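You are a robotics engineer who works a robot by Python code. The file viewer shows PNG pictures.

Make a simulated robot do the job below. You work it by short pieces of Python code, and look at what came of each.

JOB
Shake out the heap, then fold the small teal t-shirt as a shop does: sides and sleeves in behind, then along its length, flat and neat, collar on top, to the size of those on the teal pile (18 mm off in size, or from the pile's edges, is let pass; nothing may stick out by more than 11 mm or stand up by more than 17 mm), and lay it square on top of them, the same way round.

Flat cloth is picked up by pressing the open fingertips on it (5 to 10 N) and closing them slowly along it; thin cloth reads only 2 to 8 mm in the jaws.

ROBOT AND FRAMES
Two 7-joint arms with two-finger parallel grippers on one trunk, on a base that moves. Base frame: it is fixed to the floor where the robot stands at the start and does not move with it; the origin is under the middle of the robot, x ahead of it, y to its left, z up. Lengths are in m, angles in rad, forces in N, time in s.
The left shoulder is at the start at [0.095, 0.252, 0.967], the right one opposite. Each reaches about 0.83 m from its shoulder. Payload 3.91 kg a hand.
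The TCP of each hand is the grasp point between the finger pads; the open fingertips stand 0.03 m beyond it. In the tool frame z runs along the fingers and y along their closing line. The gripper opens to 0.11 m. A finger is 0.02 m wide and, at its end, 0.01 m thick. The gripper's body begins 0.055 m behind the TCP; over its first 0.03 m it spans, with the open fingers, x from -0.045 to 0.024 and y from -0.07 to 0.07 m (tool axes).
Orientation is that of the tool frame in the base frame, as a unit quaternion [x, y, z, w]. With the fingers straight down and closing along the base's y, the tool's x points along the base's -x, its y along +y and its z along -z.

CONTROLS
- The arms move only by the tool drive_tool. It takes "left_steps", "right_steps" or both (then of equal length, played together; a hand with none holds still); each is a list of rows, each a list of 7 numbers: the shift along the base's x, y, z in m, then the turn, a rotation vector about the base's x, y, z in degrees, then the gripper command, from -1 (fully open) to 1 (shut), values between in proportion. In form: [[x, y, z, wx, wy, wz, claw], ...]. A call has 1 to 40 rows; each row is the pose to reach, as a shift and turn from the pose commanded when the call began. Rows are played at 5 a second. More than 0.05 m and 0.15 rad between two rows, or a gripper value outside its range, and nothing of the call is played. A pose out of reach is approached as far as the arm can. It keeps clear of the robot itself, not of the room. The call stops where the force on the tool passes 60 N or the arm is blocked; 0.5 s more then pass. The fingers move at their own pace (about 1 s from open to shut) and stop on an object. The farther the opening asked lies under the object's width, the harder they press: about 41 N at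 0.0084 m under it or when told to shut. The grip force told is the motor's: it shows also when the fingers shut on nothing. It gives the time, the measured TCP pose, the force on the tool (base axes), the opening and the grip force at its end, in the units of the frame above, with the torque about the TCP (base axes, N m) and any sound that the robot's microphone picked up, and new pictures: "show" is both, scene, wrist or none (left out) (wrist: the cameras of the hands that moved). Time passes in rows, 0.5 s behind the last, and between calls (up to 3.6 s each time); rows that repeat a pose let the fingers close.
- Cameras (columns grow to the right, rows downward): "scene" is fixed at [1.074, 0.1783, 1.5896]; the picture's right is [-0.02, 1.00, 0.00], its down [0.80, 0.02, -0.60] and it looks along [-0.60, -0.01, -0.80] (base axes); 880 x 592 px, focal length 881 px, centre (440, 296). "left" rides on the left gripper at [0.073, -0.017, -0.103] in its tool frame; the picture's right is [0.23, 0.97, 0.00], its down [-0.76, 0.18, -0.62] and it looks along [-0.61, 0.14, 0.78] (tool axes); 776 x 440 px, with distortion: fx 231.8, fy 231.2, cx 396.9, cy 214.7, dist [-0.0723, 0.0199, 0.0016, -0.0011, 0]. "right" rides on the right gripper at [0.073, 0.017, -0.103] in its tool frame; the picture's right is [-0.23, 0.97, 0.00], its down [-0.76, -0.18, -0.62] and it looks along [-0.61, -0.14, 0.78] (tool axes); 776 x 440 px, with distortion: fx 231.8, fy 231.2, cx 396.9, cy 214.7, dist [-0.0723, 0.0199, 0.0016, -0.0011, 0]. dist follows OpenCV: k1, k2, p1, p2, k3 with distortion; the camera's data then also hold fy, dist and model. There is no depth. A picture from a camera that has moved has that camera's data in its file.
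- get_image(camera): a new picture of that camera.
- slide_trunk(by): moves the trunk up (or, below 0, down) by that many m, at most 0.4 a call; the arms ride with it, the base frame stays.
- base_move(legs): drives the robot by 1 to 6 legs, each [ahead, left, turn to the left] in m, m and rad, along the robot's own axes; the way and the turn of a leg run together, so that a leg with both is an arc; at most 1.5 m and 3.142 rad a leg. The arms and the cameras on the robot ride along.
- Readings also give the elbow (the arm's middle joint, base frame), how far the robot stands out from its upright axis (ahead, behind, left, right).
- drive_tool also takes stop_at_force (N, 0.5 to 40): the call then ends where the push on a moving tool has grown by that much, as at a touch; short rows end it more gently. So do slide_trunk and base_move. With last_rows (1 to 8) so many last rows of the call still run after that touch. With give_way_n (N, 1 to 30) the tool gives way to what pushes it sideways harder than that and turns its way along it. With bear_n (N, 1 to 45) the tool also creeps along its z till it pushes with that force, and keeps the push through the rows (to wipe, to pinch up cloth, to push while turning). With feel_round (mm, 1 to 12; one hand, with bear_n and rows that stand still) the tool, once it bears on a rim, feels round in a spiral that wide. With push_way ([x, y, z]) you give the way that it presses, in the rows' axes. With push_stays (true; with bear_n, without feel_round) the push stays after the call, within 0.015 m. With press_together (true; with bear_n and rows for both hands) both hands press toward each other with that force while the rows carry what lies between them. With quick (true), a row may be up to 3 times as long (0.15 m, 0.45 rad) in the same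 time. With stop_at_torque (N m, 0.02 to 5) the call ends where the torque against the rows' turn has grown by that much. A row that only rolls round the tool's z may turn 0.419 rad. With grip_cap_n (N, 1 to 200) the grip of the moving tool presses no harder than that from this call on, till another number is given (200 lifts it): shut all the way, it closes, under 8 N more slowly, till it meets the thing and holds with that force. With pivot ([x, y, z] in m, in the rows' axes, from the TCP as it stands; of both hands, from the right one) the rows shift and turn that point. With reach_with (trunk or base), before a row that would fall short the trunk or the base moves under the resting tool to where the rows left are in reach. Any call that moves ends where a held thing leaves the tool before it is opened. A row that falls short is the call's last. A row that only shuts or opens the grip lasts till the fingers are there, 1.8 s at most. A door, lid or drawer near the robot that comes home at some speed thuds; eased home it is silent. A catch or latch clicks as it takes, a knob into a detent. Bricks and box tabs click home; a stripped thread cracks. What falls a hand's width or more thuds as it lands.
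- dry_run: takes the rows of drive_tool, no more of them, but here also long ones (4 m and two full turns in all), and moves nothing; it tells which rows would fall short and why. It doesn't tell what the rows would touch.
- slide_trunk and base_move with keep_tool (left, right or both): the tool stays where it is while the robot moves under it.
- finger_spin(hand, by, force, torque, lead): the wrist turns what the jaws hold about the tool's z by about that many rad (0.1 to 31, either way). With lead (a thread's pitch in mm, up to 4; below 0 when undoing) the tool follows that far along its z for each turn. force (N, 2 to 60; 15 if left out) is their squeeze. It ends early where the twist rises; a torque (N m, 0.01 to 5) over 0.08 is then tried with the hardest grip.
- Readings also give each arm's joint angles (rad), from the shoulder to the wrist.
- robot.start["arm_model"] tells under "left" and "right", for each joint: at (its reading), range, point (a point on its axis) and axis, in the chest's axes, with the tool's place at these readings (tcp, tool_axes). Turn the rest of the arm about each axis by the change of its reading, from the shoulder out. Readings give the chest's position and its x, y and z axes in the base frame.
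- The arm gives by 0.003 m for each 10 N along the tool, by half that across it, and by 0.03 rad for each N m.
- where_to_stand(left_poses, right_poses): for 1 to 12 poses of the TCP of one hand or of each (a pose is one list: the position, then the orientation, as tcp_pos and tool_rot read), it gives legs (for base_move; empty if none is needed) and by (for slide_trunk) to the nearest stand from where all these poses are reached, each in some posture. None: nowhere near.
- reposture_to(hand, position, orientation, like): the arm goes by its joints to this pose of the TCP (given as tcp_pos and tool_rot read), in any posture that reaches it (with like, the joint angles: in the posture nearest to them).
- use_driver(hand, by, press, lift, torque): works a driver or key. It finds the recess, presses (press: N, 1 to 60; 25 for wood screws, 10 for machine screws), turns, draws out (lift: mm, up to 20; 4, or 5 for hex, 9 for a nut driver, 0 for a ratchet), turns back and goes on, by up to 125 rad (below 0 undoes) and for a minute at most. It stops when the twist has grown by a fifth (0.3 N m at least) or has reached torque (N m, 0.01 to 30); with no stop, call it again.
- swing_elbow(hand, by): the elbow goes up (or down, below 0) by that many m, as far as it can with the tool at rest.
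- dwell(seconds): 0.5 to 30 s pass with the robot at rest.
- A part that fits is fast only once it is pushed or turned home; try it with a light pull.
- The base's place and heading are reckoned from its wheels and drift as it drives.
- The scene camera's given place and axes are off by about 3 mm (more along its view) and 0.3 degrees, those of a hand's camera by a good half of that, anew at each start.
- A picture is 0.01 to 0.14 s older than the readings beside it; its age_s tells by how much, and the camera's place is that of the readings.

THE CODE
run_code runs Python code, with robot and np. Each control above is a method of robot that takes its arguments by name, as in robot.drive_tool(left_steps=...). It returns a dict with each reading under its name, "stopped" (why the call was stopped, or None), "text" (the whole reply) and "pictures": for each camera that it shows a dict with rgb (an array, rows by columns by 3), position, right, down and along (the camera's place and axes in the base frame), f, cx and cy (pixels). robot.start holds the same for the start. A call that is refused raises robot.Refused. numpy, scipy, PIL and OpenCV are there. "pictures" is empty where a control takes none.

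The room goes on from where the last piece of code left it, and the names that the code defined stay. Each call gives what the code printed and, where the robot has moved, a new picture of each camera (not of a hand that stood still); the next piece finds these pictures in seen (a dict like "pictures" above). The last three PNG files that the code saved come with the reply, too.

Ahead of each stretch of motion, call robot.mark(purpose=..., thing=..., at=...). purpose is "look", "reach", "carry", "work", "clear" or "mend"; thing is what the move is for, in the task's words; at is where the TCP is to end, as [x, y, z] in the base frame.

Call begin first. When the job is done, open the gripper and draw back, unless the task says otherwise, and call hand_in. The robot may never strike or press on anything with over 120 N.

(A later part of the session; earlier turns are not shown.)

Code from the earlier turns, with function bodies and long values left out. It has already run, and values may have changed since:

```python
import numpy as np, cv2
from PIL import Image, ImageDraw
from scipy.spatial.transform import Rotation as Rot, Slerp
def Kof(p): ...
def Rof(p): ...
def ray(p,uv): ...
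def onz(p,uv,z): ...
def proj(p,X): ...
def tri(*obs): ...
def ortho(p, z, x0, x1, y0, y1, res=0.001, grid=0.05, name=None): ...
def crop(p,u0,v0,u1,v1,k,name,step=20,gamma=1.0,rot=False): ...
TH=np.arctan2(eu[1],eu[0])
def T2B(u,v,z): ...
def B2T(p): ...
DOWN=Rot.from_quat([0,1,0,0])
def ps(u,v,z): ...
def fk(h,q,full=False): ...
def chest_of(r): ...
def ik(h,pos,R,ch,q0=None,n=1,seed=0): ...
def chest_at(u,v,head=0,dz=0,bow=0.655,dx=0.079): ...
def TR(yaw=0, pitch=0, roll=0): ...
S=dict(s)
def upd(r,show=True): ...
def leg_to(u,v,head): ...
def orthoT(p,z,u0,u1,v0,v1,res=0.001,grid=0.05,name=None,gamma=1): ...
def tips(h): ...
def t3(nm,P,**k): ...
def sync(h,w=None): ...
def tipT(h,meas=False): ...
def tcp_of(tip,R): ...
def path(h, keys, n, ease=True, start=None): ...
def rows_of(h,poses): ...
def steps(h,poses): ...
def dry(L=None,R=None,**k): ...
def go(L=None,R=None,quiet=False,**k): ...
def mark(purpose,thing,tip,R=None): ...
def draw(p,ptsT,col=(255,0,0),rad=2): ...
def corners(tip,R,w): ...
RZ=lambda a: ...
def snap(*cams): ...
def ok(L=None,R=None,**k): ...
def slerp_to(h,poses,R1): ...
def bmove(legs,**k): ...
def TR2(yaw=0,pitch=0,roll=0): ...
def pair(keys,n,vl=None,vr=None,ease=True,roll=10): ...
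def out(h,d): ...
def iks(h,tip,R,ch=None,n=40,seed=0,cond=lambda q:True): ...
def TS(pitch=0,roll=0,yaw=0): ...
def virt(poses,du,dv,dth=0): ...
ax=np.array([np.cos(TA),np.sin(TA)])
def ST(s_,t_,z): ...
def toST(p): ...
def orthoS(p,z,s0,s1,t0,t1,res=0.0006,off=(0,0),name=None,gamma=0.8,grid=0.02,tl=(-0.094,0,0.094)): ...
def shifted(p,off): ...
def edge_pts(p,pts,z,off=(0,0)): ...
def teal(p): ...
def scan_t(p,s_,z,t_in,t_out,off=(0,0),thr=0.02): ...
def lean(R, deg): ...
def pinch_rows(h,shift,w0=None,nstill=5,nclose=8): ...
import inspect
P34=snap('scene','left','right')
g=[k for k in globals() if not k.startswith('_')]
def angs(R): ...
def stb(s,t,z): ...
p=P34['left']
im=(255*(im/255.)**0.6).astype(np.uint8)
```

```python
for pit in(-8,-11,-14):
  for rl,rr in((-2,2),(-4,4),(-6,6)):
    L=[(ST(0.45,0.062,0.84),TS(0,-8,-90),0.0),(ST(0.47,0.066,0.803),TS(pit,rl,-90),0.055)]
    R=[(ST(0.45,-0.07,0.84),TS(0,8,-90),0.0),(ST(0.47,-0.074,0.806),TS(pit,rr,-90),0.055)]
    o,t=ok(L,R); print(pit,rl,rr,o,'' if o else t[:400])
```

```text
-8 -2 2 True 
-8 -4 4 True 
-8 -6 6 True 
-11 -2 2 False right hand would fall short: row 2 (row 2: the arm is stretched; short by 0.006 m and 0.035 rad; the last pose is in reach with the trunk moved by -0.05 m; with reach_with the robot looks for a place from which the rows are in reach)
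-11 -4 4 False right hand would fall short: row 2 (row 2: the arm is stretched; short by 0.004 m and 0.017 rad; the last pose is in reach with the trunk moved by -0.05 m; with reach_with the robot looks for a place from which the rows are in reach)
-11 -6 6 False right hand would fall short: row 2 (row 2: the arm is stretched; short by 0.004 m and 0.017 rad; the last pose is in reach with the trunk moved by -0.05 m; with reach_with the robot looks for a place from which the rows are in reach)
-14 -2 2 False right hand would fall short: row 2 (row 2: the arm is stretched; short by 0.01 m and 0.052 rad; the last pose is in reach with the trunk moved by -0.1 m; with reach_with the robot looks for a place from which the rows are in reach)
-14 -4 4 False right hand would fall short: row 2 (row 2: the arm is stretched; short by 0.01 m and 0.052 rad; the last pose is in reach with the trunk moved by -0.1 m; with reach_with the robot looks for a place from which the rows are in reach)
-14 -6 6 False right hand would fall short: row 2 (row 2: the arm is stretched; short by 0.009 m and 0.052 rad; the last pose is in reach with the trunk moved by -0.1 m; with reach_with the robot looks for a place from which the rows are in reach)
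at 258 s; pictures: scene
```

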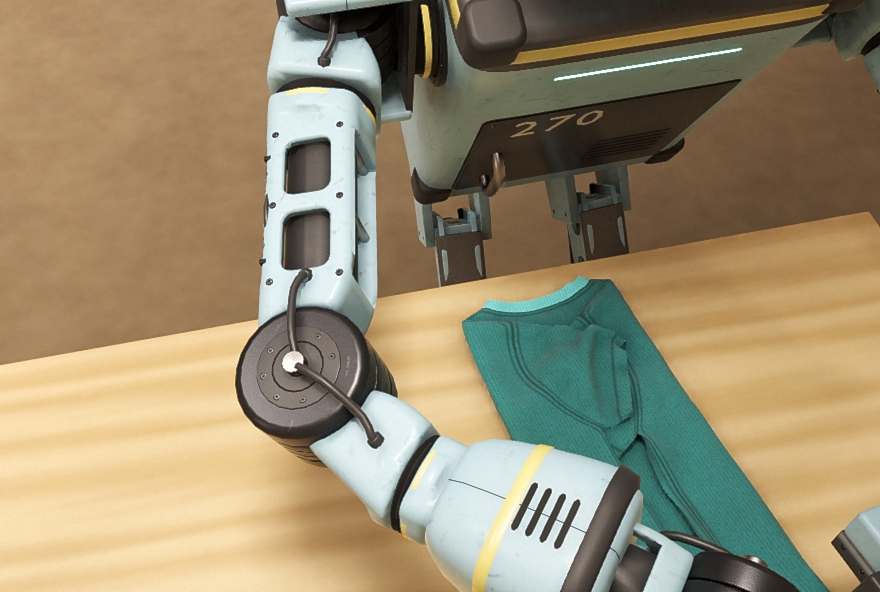

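```python
for tl_,tr_,r_ in((0.066,-0.074,0),(0.055,-0.07,0),(0.045,-0.06,0),(0.03,-0.05,0)):
    L=[(ST(0.45,0.062,0.84),TS(0,-8,-90),0.0),(ST(0.47,tl_,0.803),TS(-7,-r_,-90),0.055)]
    R=[(ST(0.45,-0.07,0.84),TS(0,8,-90),0.0),(ST(0.47,tr_,0.806),TS(-7,r_,-90),0.055)]
    o,t=ok(L,R); print(tl_,tr_,o,'' if o else t[:300])
for s_,pit in((0.468,-8),(0.459,-10),(0.455,-12),(0.452,-13),(0.452,-14),(0.445,-14)):
    L=[(ST(0.45,0.062,0.84),TS(0,-8,-90),0.0),(ST(s_,0.066,0.803),TS(pit,-2,-90),0.03)]
    R=[(ST(0.45,-0.07,0.84),TS(0,8,-90),0.0),(ST(s_,-0.074,0.806),TS(pit,2,-90),0.03)]
    o,t=ok(L,R); print(s_,pit,o,'' if o else t[:160])
```

```text
0.066 -0.074 True 
0.055 -0.07 True 
0.045 -0.06 True 
0.03 -0.05 False left hand would fall short: row 2 (row 2: the arm would meet the other arm; short by 0.014 m and 0.052 rad; another posture of the arm reaches the last pose; with reach_with the robot looks for a place from which the rows are in reach)
0.468 -8 True 
0.459 -10 True 
0.455 -12 True 
0.452 -13 True 
0.452 -14 True 
0.445 -14 True
at 258 s; pictures: scene
```

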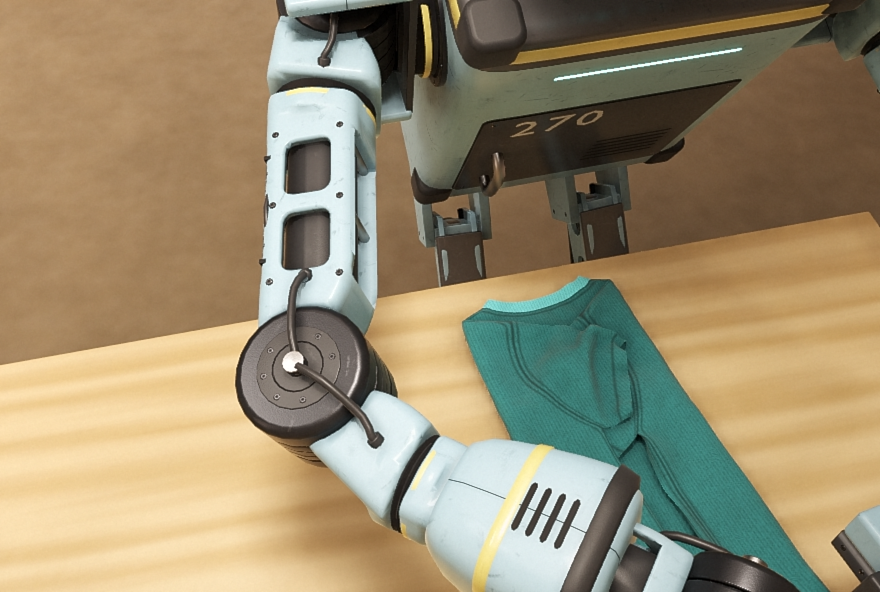

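```python
RH=TS(-7.5,0,-90)
L=path('left',[(0.5,ST(0.457,0.061,0.819),TS(-4,-3,-90),0.0),(1,ST(0.468,0.065,0.819),RH,0.05)],8)
R=path('right',[(0.5,ST(0.455,-0.069,0.822),TS(-4,3,-90),0.0),(1,ST(0.468,-0.072,0.822),RH,0.05)],8)
print(ok(L,R),steps('left',L),steps('right',R))
robot.mark(purpose='mend',thing='hem of the small teal t-shirt',at=[float(x) for x in tcp_of(R[-1][0],RH)])
r=go(L,R,show='none')
P35=snap('scene','left','right')
a=orthoS(P35['left'],0.812,0.38,0.53,-0.02,0.12,res=0.0003)
b=orthoS(P35['right'],0.815,0.38,0.53,-0.13,0.01,res=0.0003)
Image.fromarray(np.hstack([a,b])).save('o.png')
```

```text
(True, 'every row is in reach') (np.float64(0.00907651001011149), 0.05479306850141424) (np.float64(0.0093001306139123), 0.05419336706969058)
left tip [0.4902 0.3435 0.8185] err 0.0012 0.006 F [-0.4, -0.2, -0.2] w 0.0498 gf 0.1 q [ 1.78 -0.01 -1.09  0.73  1.11 -1.75 -0.76] elb [0.26 0.51 1.03]
right tip [0.5111 0.2077 0.8218] err 0.0003 0.003 F [-0.2, 0.0, 0.2] w 0.0498 gf 0.1 q [ 1.92 -0.02 -1.41  0.54 -1.74  1.64 -1.17] elb [0.27 0.07 1.06]
stopped: None ['time: 259.8', "left joints allow a turn about the tool's z of: [2.269, -3.84]", "right joints allow a turn about the tool's z of: [4.189, -1.745]"]
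at 260 s; pictures: scene, right, left, o.png
```

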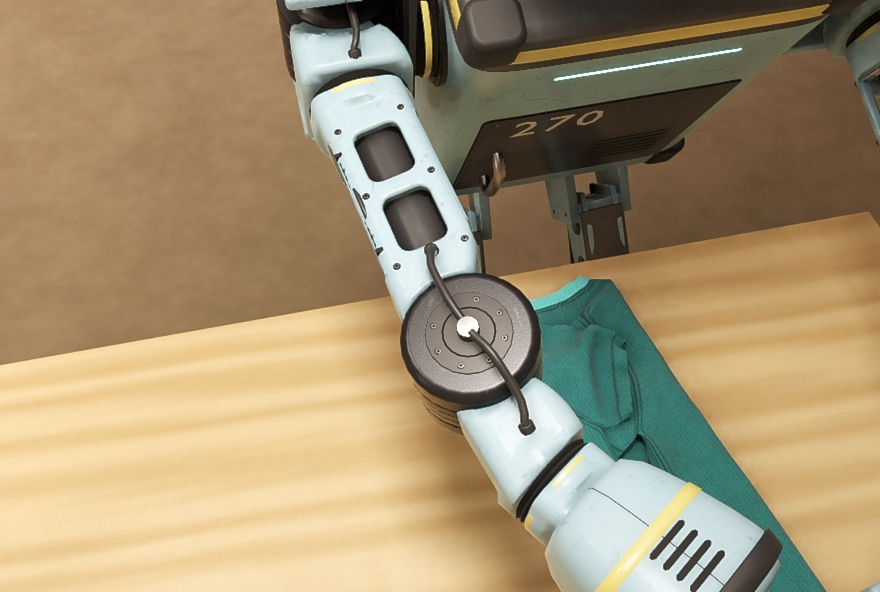

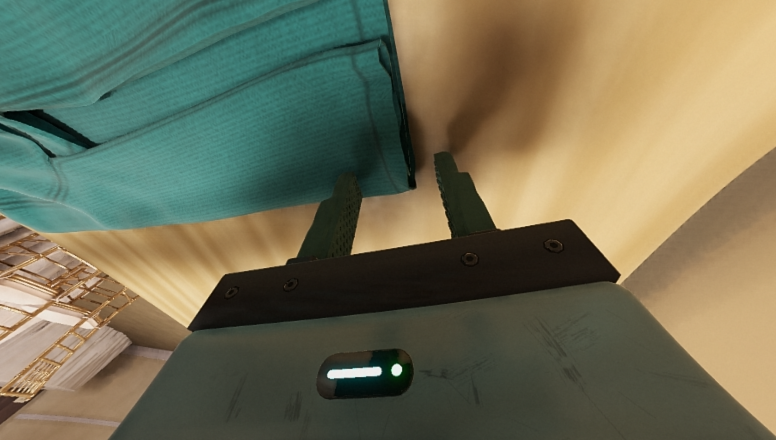

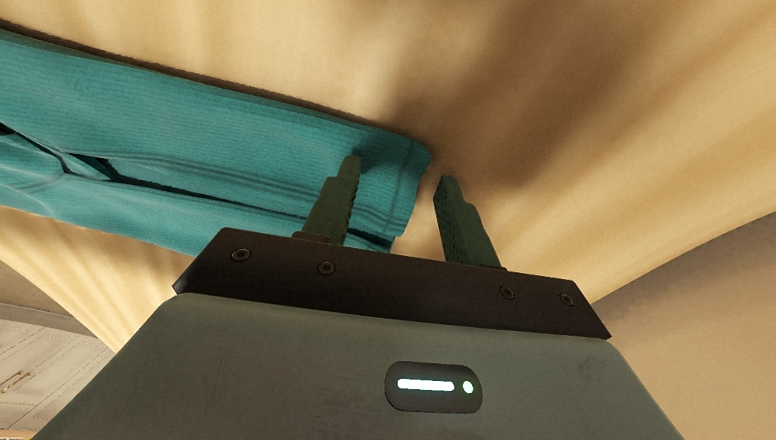

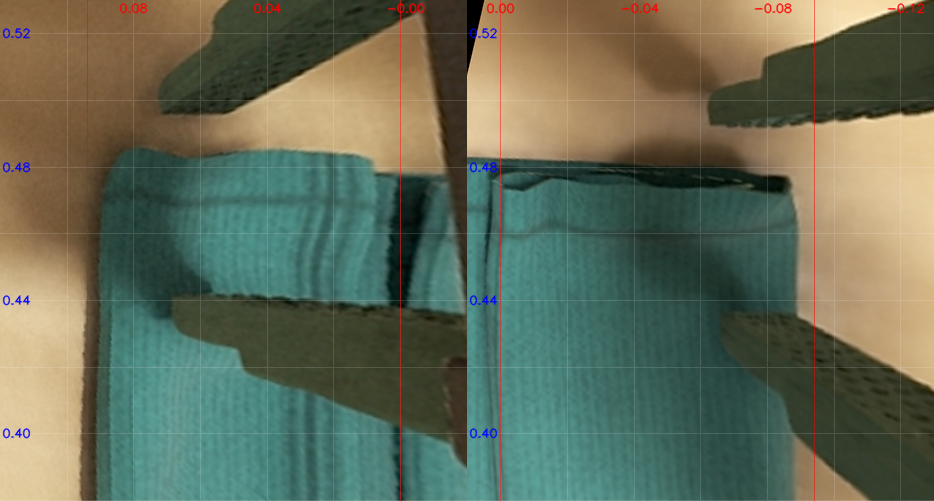

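```python
L=path('left',[(1,ST(0.470,0.065,0.8032),RH,0.05)],3)
R=path('right',[(1,ST(0.470,-0.070,0.8066),RH,0.05)],3)
print(ok(L,R))
r=go(L,R)
for h in('left','right'): print(h,Rot.from_euler('z',-TH-np.radians(9)).apply(S[h+'_wrist_torque']).round(3),Rot.from_euler('z',-TH-np.radians(9)).apply(S[h+'_force']).round(2),np.round(angs(Rot.from_quat(S[h+'_tool_rot'])),1))
P36=snap('left','right')
crop(P36['right'],320,110,480,220,6,'cr.png',gamma=0.7)
crop(P36['left'],320,110,480,220,6,'cl.png',gamma=0.7)
```

```text
(True, 'every row is in reach')
left tip [0.4913 0.3437 0.8038] err 0.0007 0.006 F [-0.3, -0.3, 0.4] w 0.0498 gf 0.0 q [ 1.77 -0.03 -1.1   0.68  1.1  -1.71 -0.79] elb [0.26 0.5  1.02]
right tip [0.5132 0.2094 0.8095] err 0.0030 0.004 F [-1.3, -2.9, 7.5] w 0.0498 gf 0.1 q [ 1.9  -0.06 -1.42  0.46 -1.75  1.61 -1.21] elb [0.26 0.09 1.06]
stopped: None ['time: 260.7', "left joints allow a turn about the tool's z of: [2.269, -3.84]", "right joints allow a turn about the tool's z of: [4.189, -1.745]"]
left [ 0.012 -0.049  0.   ] [-0.39 -0.16  0.4 ] [-7.6  0.3  0.2]
right [-0.011 -0.18  -0.03 ] [-2.32 -2.17  7.5 ] [-7.3 -0.  -0. ]
at 261 s; pictures: scene, right, left, cr.png, cl.png
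```

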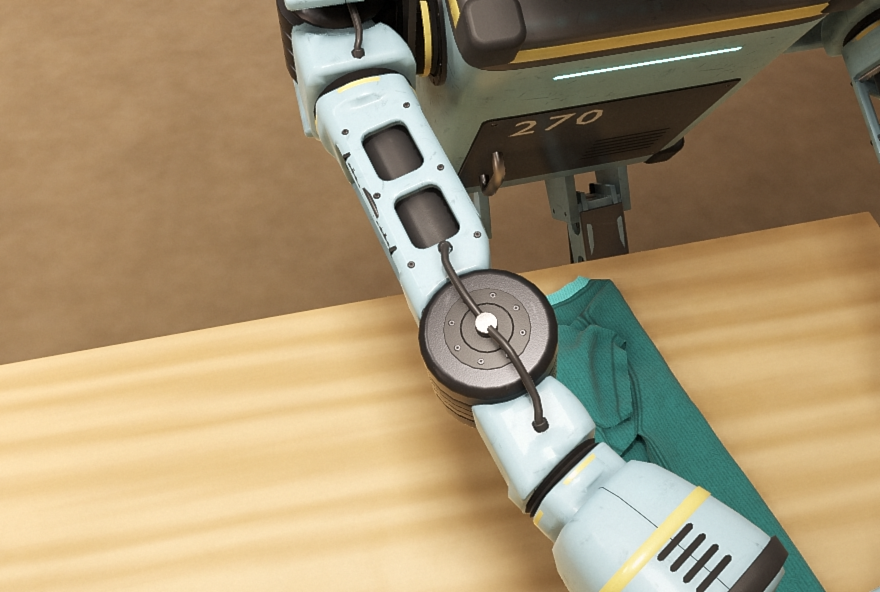

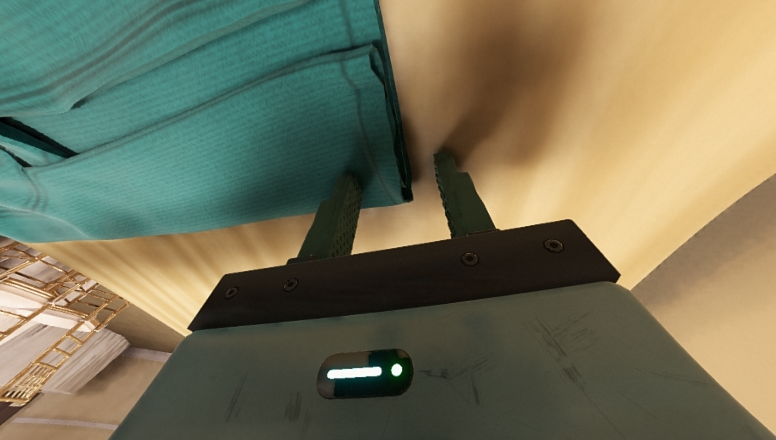

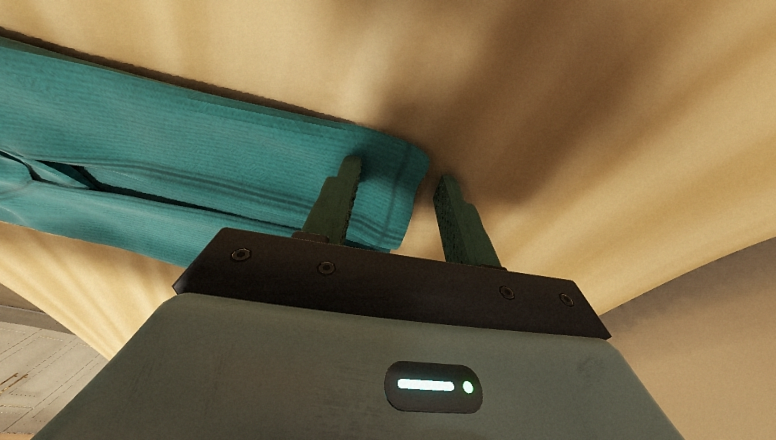

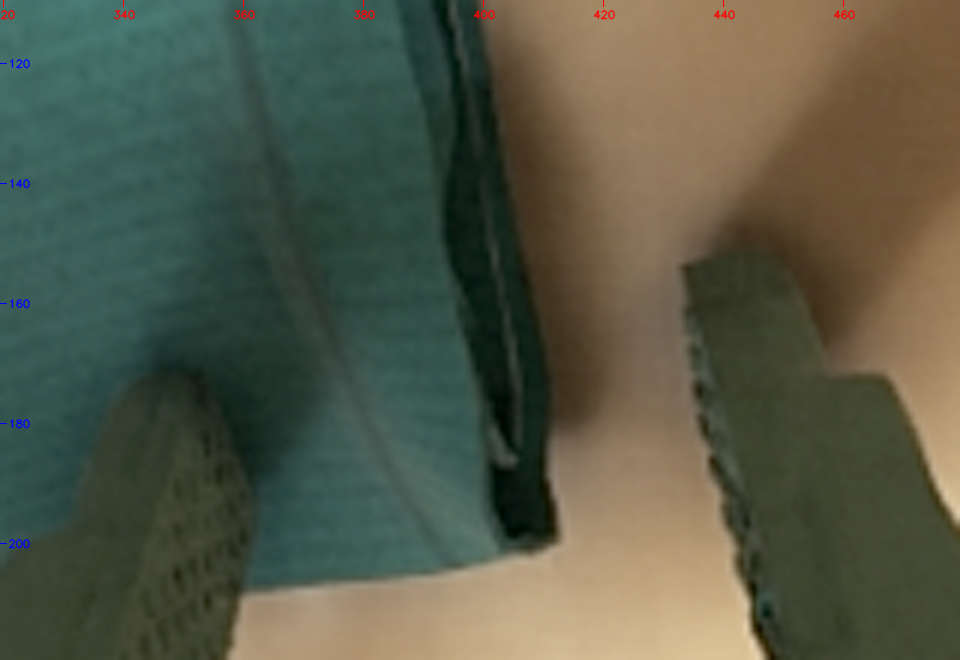

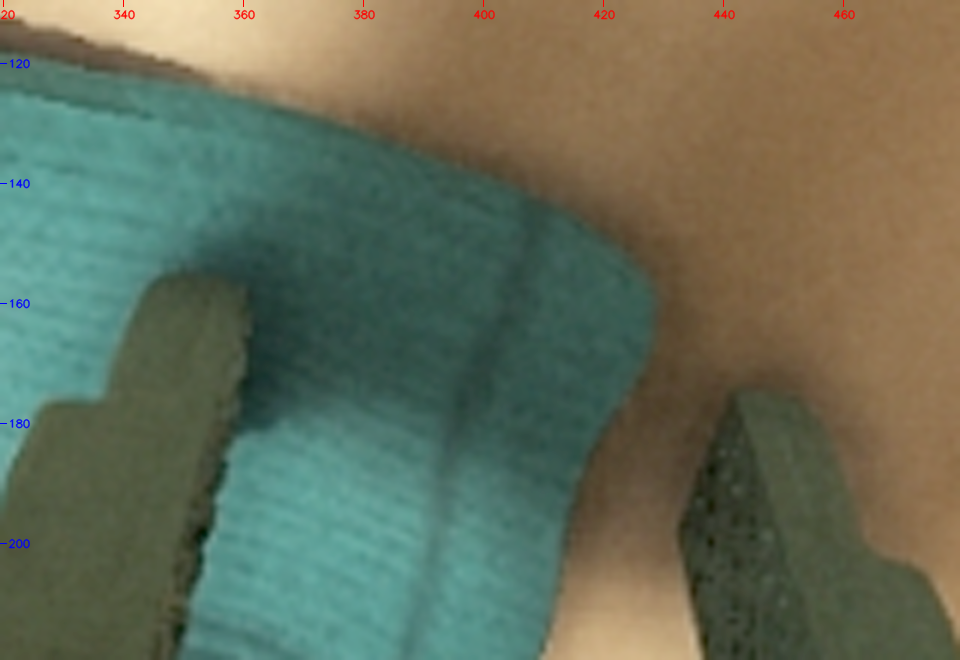

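```python
sync('left');sync('right')
def pinch2(h,Rfun,axis,w0,nstill=4,nclose=8,p0=None):
    p=tipT(h) if p0 is None else p0
    rows=[(p,Rfun(w0),w0)]*nstill
    ws=list(np.linspace(w0,0.011,nclose)[1:])+[0.0]
    for w in ws: rows.append((p+np.r_[np.array(axis)*(w0-max(w,0.004))/2,0],Rfun(w),w))
    return rows+[rows[-1]]*2
Rf_=lambda w: TS(-np.interp(w,[0.02,0.032,0.05],[13,10,7.5]),0,-90)
L=pinch2('left',Rf_,-ax,0.05);R=pinch2('right',Rf_,-ax,0.05)
print(ok(L,R),steps('left',L),steps('right',R))
r=go(L,R,bear_n=7)
for h in('left','right'): print(h,toST(tipT(h,True)),np.round(angs(Rot.from_quat(S[h+'_tool_rot'])),1))
P37=snap('left','right')
crop(P37['right'],320,80,480,220,6,'cr.png',gamma=0.7)
crop(P37['left'],320,80,480,220,6,'cl.png',gamma=0.7)
```

```text
(True, 'every row is in reach') (np.float64(0.0034999999999999975), 0.024309943152778117) (np.float64(0.003500000000000019), 0.024309943152778117)
left tip [0.4682 0.3392 0.8021] err 0.0019 0.008 F [1.6, -0.1, 5.7] w 0.0046 gf 41.3 q [ 1.74 -0.02 -1.07  0.7   1.14 -1.78 -0.77] elb [0.25 0.51 1.02]
right tip [0.4896 0.2069 0.8079] err 0.0022 0.007 F [1.3, 0.1, 6.0] w 0.0042 gf 40.7 q [ 1.89 -0.05 -1.41  0.49 -1.72  1.7  -1.18] elb [0.26 0.08 1.06]
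stopped: None ['time: 264.1', "left joints allow a turn about the tool's z of: [2.269, -3.84]", "right joints allow a turn about the tool's z of: [4.189, -1.745]"]
left [0.4466 0.0648] [-13.4  -0.2  -0.2]
right [ 0.4466 -0.0692] [-13.2  -0.   -0.3]
at 264 s; pictures: scene, right, left, cr.png, cl.png
```

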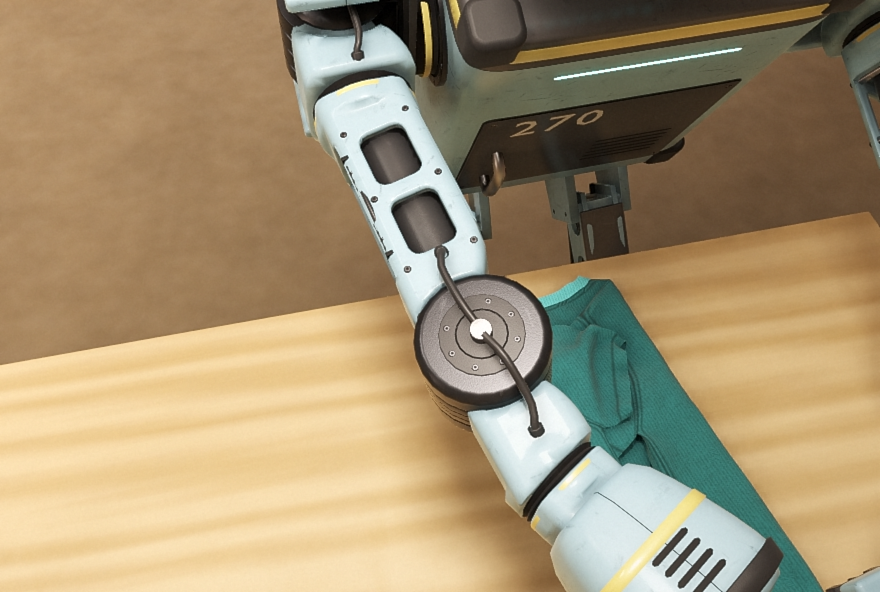

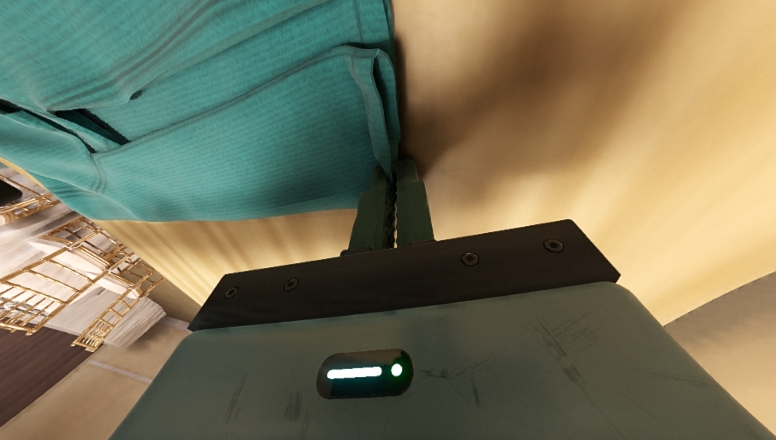

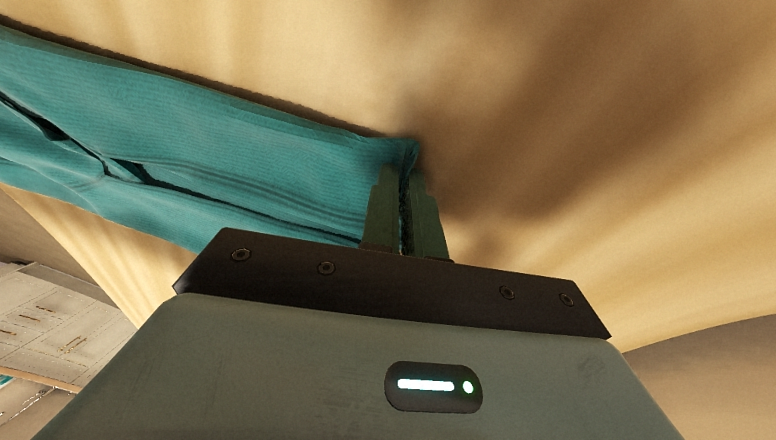

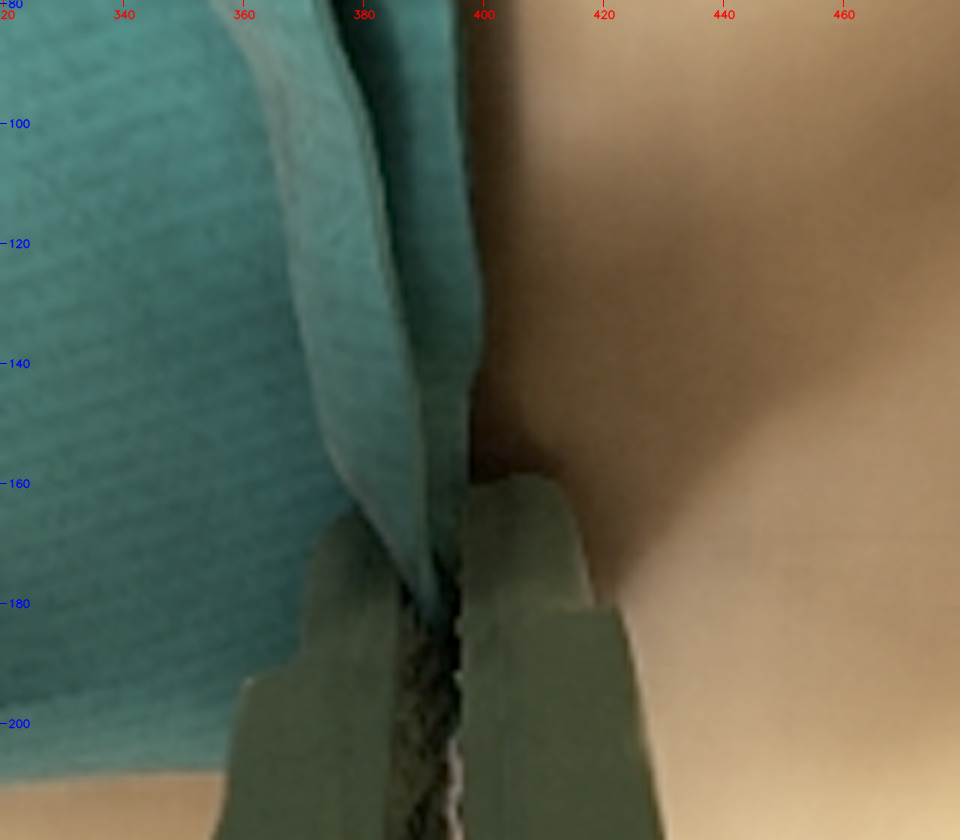

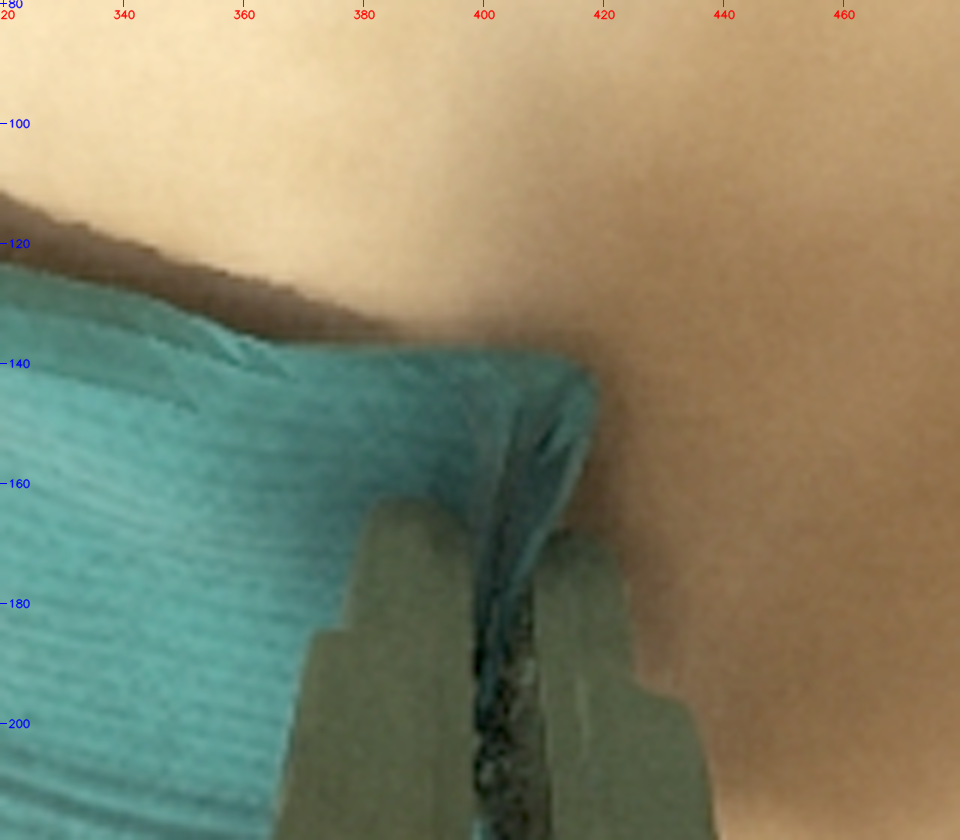

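```python
L=path('left',[(1,ST(0.440,0.065,0.862),TS(-8,0,-90),0.0)],5)
R=path('right',[(1,ST(0.438,-0.070,0.866),TS(-8,0,-90),0.0)],5)
print(ok(L,R),steps('left',L),steps('right',R))
mark('work','small teal t-shirt: fold along its length',R[-1][0],R[-1][1])
r=go(L,R)
P38=snap('scene','left','right')
crop(P38['right'],300,0,460,200,5,'cr.png',gamma=0.7)
crop(P38['left'],300,60,480,220,5,'cl.png',gamma=0.7)
```

```text
(True, 'every row is in reach') (np.float64(0.015889885416088146), 0.02440197247229592) (np.float64(0.015518324941463164), 0.02357981926378863)
left tip [0.4621 0.3391 0.8598] err 0.0023 0.007 F [0.0, -0.4, 0.0] w 0.0046 gf 41.1 q [ 1.76  0.07 -1.03  1.    1.13 -1.88 -0.6 ] elb [0.26 0.54 1.02]
right tip [0.4816 0.2046 0.8638] err 0.0023 0.007 F [-0.5, -0.1, 0.4] w 0.0042 gf 41.4 q [ 1.94  0.14 -1.38  0.91 -1.7   1.74 -0.97] elb [0.27 0.02 1.07]
stopped: None ['time: 265.8', "left joints allow a turn about the tool's z of: [2.443, -3.665]", "right joints allow a turn about the tool's z of: [4.014, -1.92]"]
at 266 s; pictures: scene, right, left, cr.png, cl.png
```

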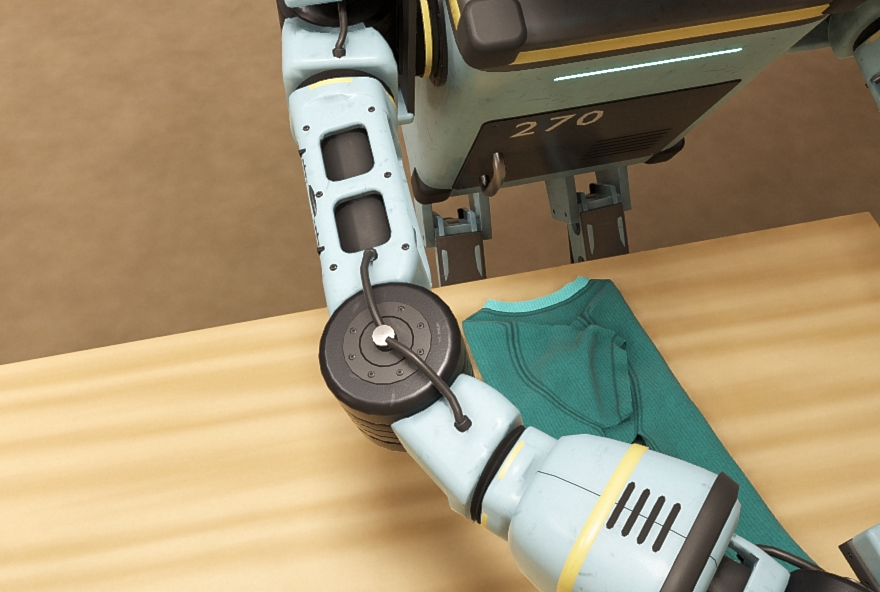

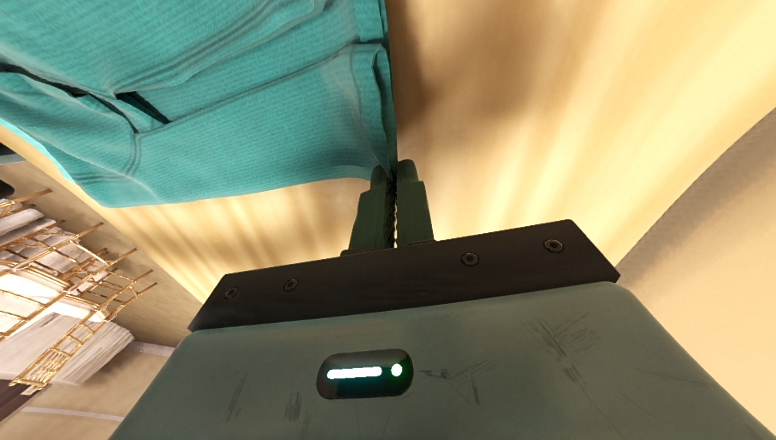

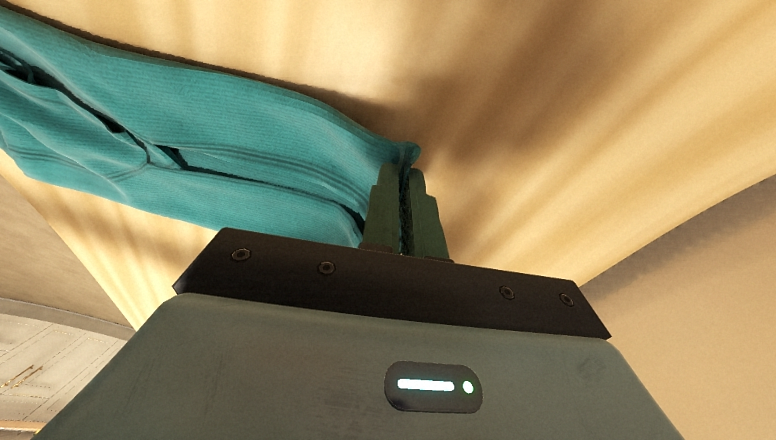

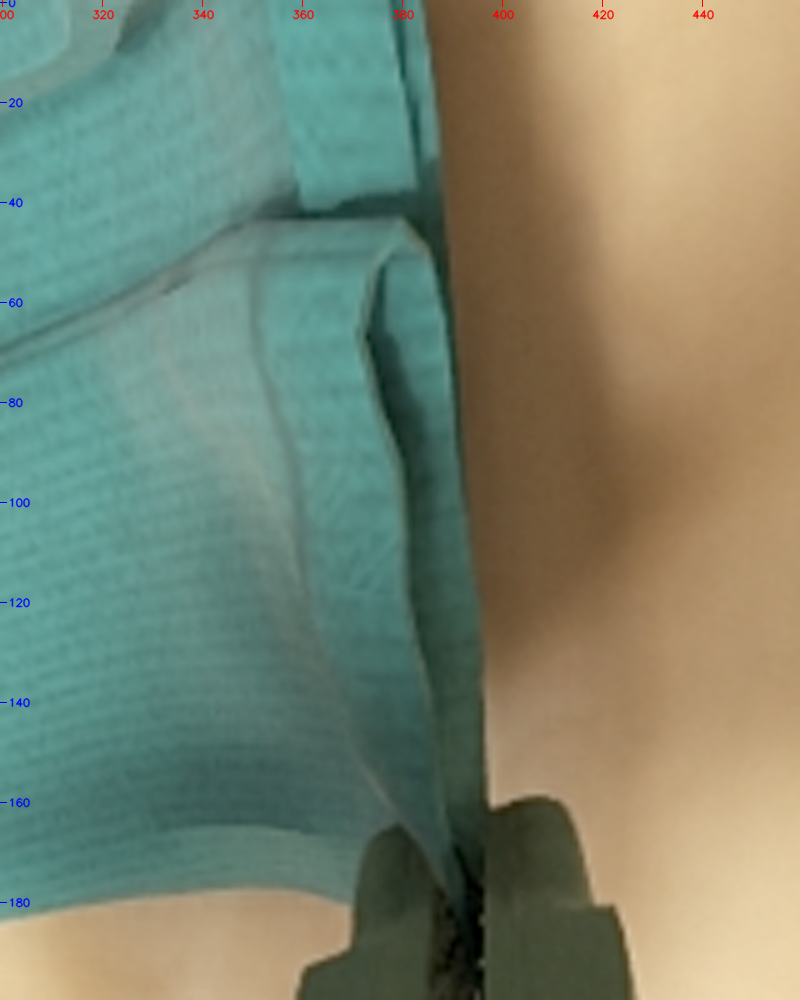

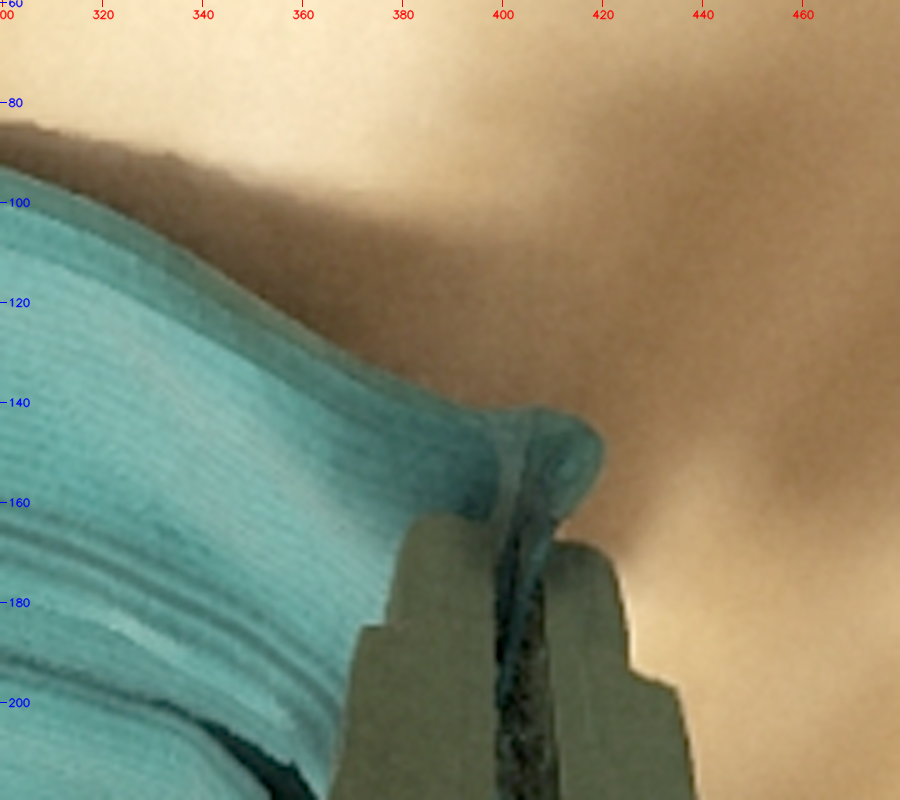

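```python
ZL,ZR=0.7995,0.8035
def both(keys,n,ease=True,start=(None,None),tl=0.065,tr=-0.070,ds=(0,0)):
    L=path('left',[(f,ST(s+ds[0],tl,ZL+h),TS(p,0,-90),w) for f,s,h,p,w in keys],n,ease,start[0])
    R=path('right',[(f,ST(s+ds[1],tr,ZR+h),TS(p,0,-90),w) for f,s,h,p,w in keys],n,ease,start[1])
    return L,R
L1,R1=both([(0.5,0.365,0.135,0,0),(1,0.275,0.195,6,0)],10)
print(ok(L1,R1),steps('left',L1))
for db in(0.16,0.2,0.24):
    du,dv=-db*ax
    L2,R2=both([(0.2,0.2,0.18,14,0),(0.55,0.115,0.115,24,0),(0.8,0.037,0.035,30,0),(0.9,0.025,0.01,10,0.06),(1,0.045,0.01,15,0)],20,start=(L1[-1],R1[-1]))
    o,t=ok(L1+virt([L1[-1]]+L2,du,dv),R1+virt([R1[-1]]+R2,du,dv)); print(db,o,t[:500])
print(S['stands out'],S['chest position'],S['trunk travel left (down, up)'])
```

```text
(True, 'every row is in reach') (np.float64(0.028162349498738973), 0.036297172198781535)
0.16 False right hand would fall short: row 25, 26 (row 25: joint 4 at its end (1 is at the shoulder); short by 0.008 m and 0.0 rad; another posture of the arm reaches the last pose; with reach_with the robot looks for a place from which the rows are in reach)
0.2 True every row is in reach
0.24 True every row is in reach
[0.7, 0.3, 0.33, 0.34] [0.3483, 0.32, 1.1211] [-0.376, 0.138]
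at 266 s; pictures: scene
```

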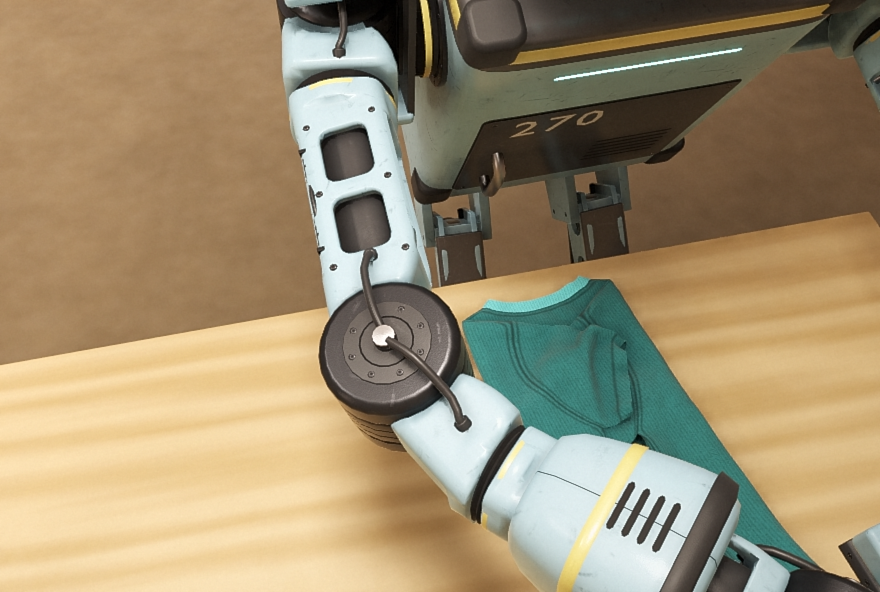

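```python
print('start',B2T([0,0,0]))
du,dv=-0.22,-0.08
o,t=ok(L1+virt([L1[-1]]+L2,du,dv),R1+virt([R1[-1]]+R2,du,dv)); print(o,t[:500])
if o:
    mark('work','small teal t-shirt: fold along its length',R1[-1][0],R1[-1][1])
    r=go(L1,R1)
    x,y,hd=S['robot x, y, heading']; b=B2T([x,y,0])
    r=bmove([leg_to(b[0]+du,b[1]+dv,hd-TH)],keep_tool='both')
    for h in('left','right'): print(h,toST(tipT(h,True)))
```

```text
start [-0.4962  0.0607  0.    ]
True every row is in reach
left tip [0.2987 0.3129 0.992 ] err 0.0027 0.007 F [0.7, -0.4, 0.1] w 0.0046 gf 41.2 q [ 2.2   0.31 -1.41  1.9   1.65 -1.74  0.18] elb [0.26 0.61 1.16]
right tip [0.3211 0.1776 0.9964] err 0.0025 0.002 F [0.2, 0.5, -0.1] w 0.0042 gf 41.6 q [ 2.15  0.57 -1.34  1.99 -1.5   1.76 -0.3 ] elb [ 0.23 -0.12  1.14]
stopped: None ['time: 268.2', "left joints allow a turn about the tool's z of: [3.142, -2.793]", "right joints allow a turn about the tool's z of: [3.316, -2.618]"]
left [0.2984 0.3111 0.9914] [0.3, -0.9, -0.1] 0.0046
right [0.3199 0.1763 0.9961] [0.0, -0.1, 0.2] 0.0042
base [-0.3501  0.208   0.    ] 0.26842255511252144 stopped None
left [0.2745 0.064 ]
right [ 0.2743 -0.0725]
at 274 s; pictures: scene, right, left
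```

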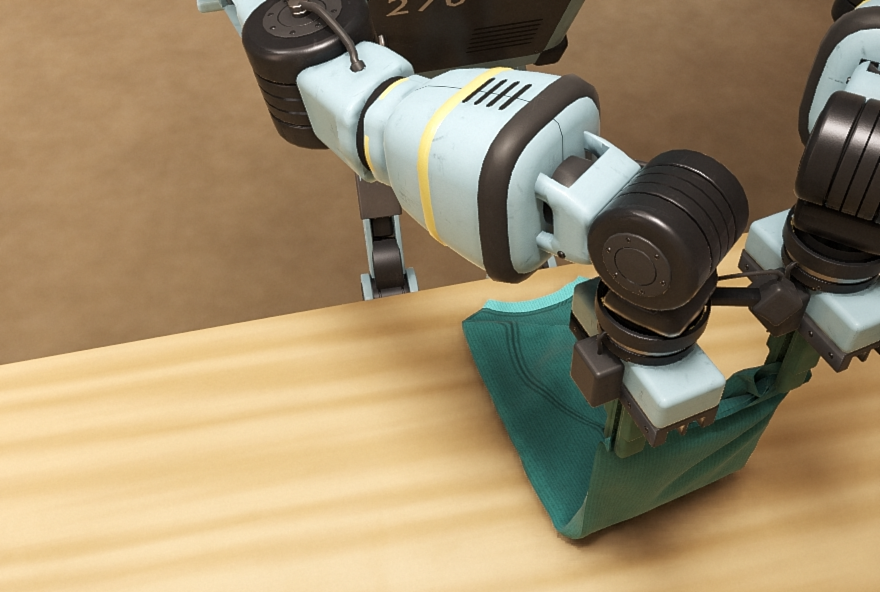

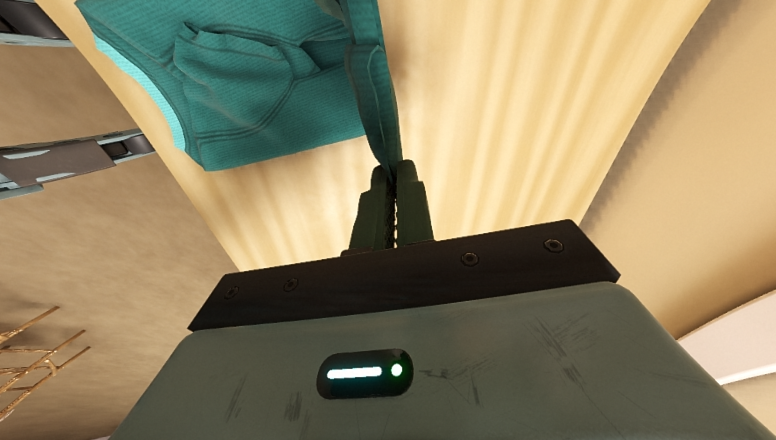

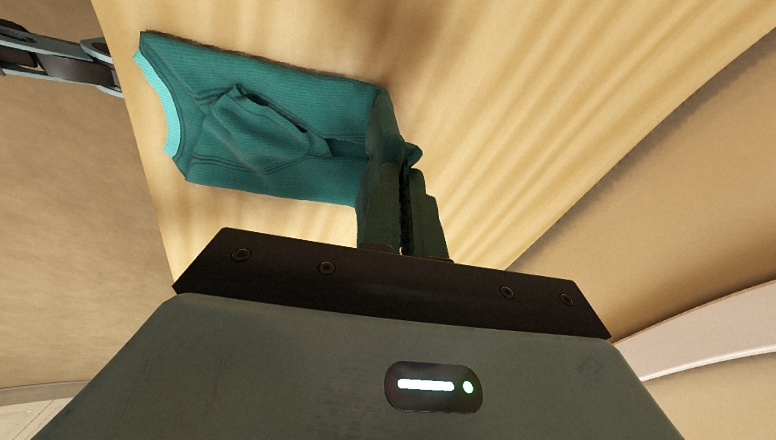

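```python
P39=snap('scene','left','right')
a=orthoS(P39['left'],0.81,-0.04,0.30,-0.13,0.13,res=0.0005)
b=orthoS(P39['right'],0.812,-0.04,0.30,-0.13,0.13,res=0.0005)
Image.fromarray(np.hstack([a,b])).save('o.png')
crop(P39['scene'],540,320,840,560,4,'cs.png',gamma=0.7)
crop(P39['right'],300,0,460,200,5,'cr.png',gamma=0.7)
```

```text
at 274 s; pictures: o.png, cs.png, cr.png
```

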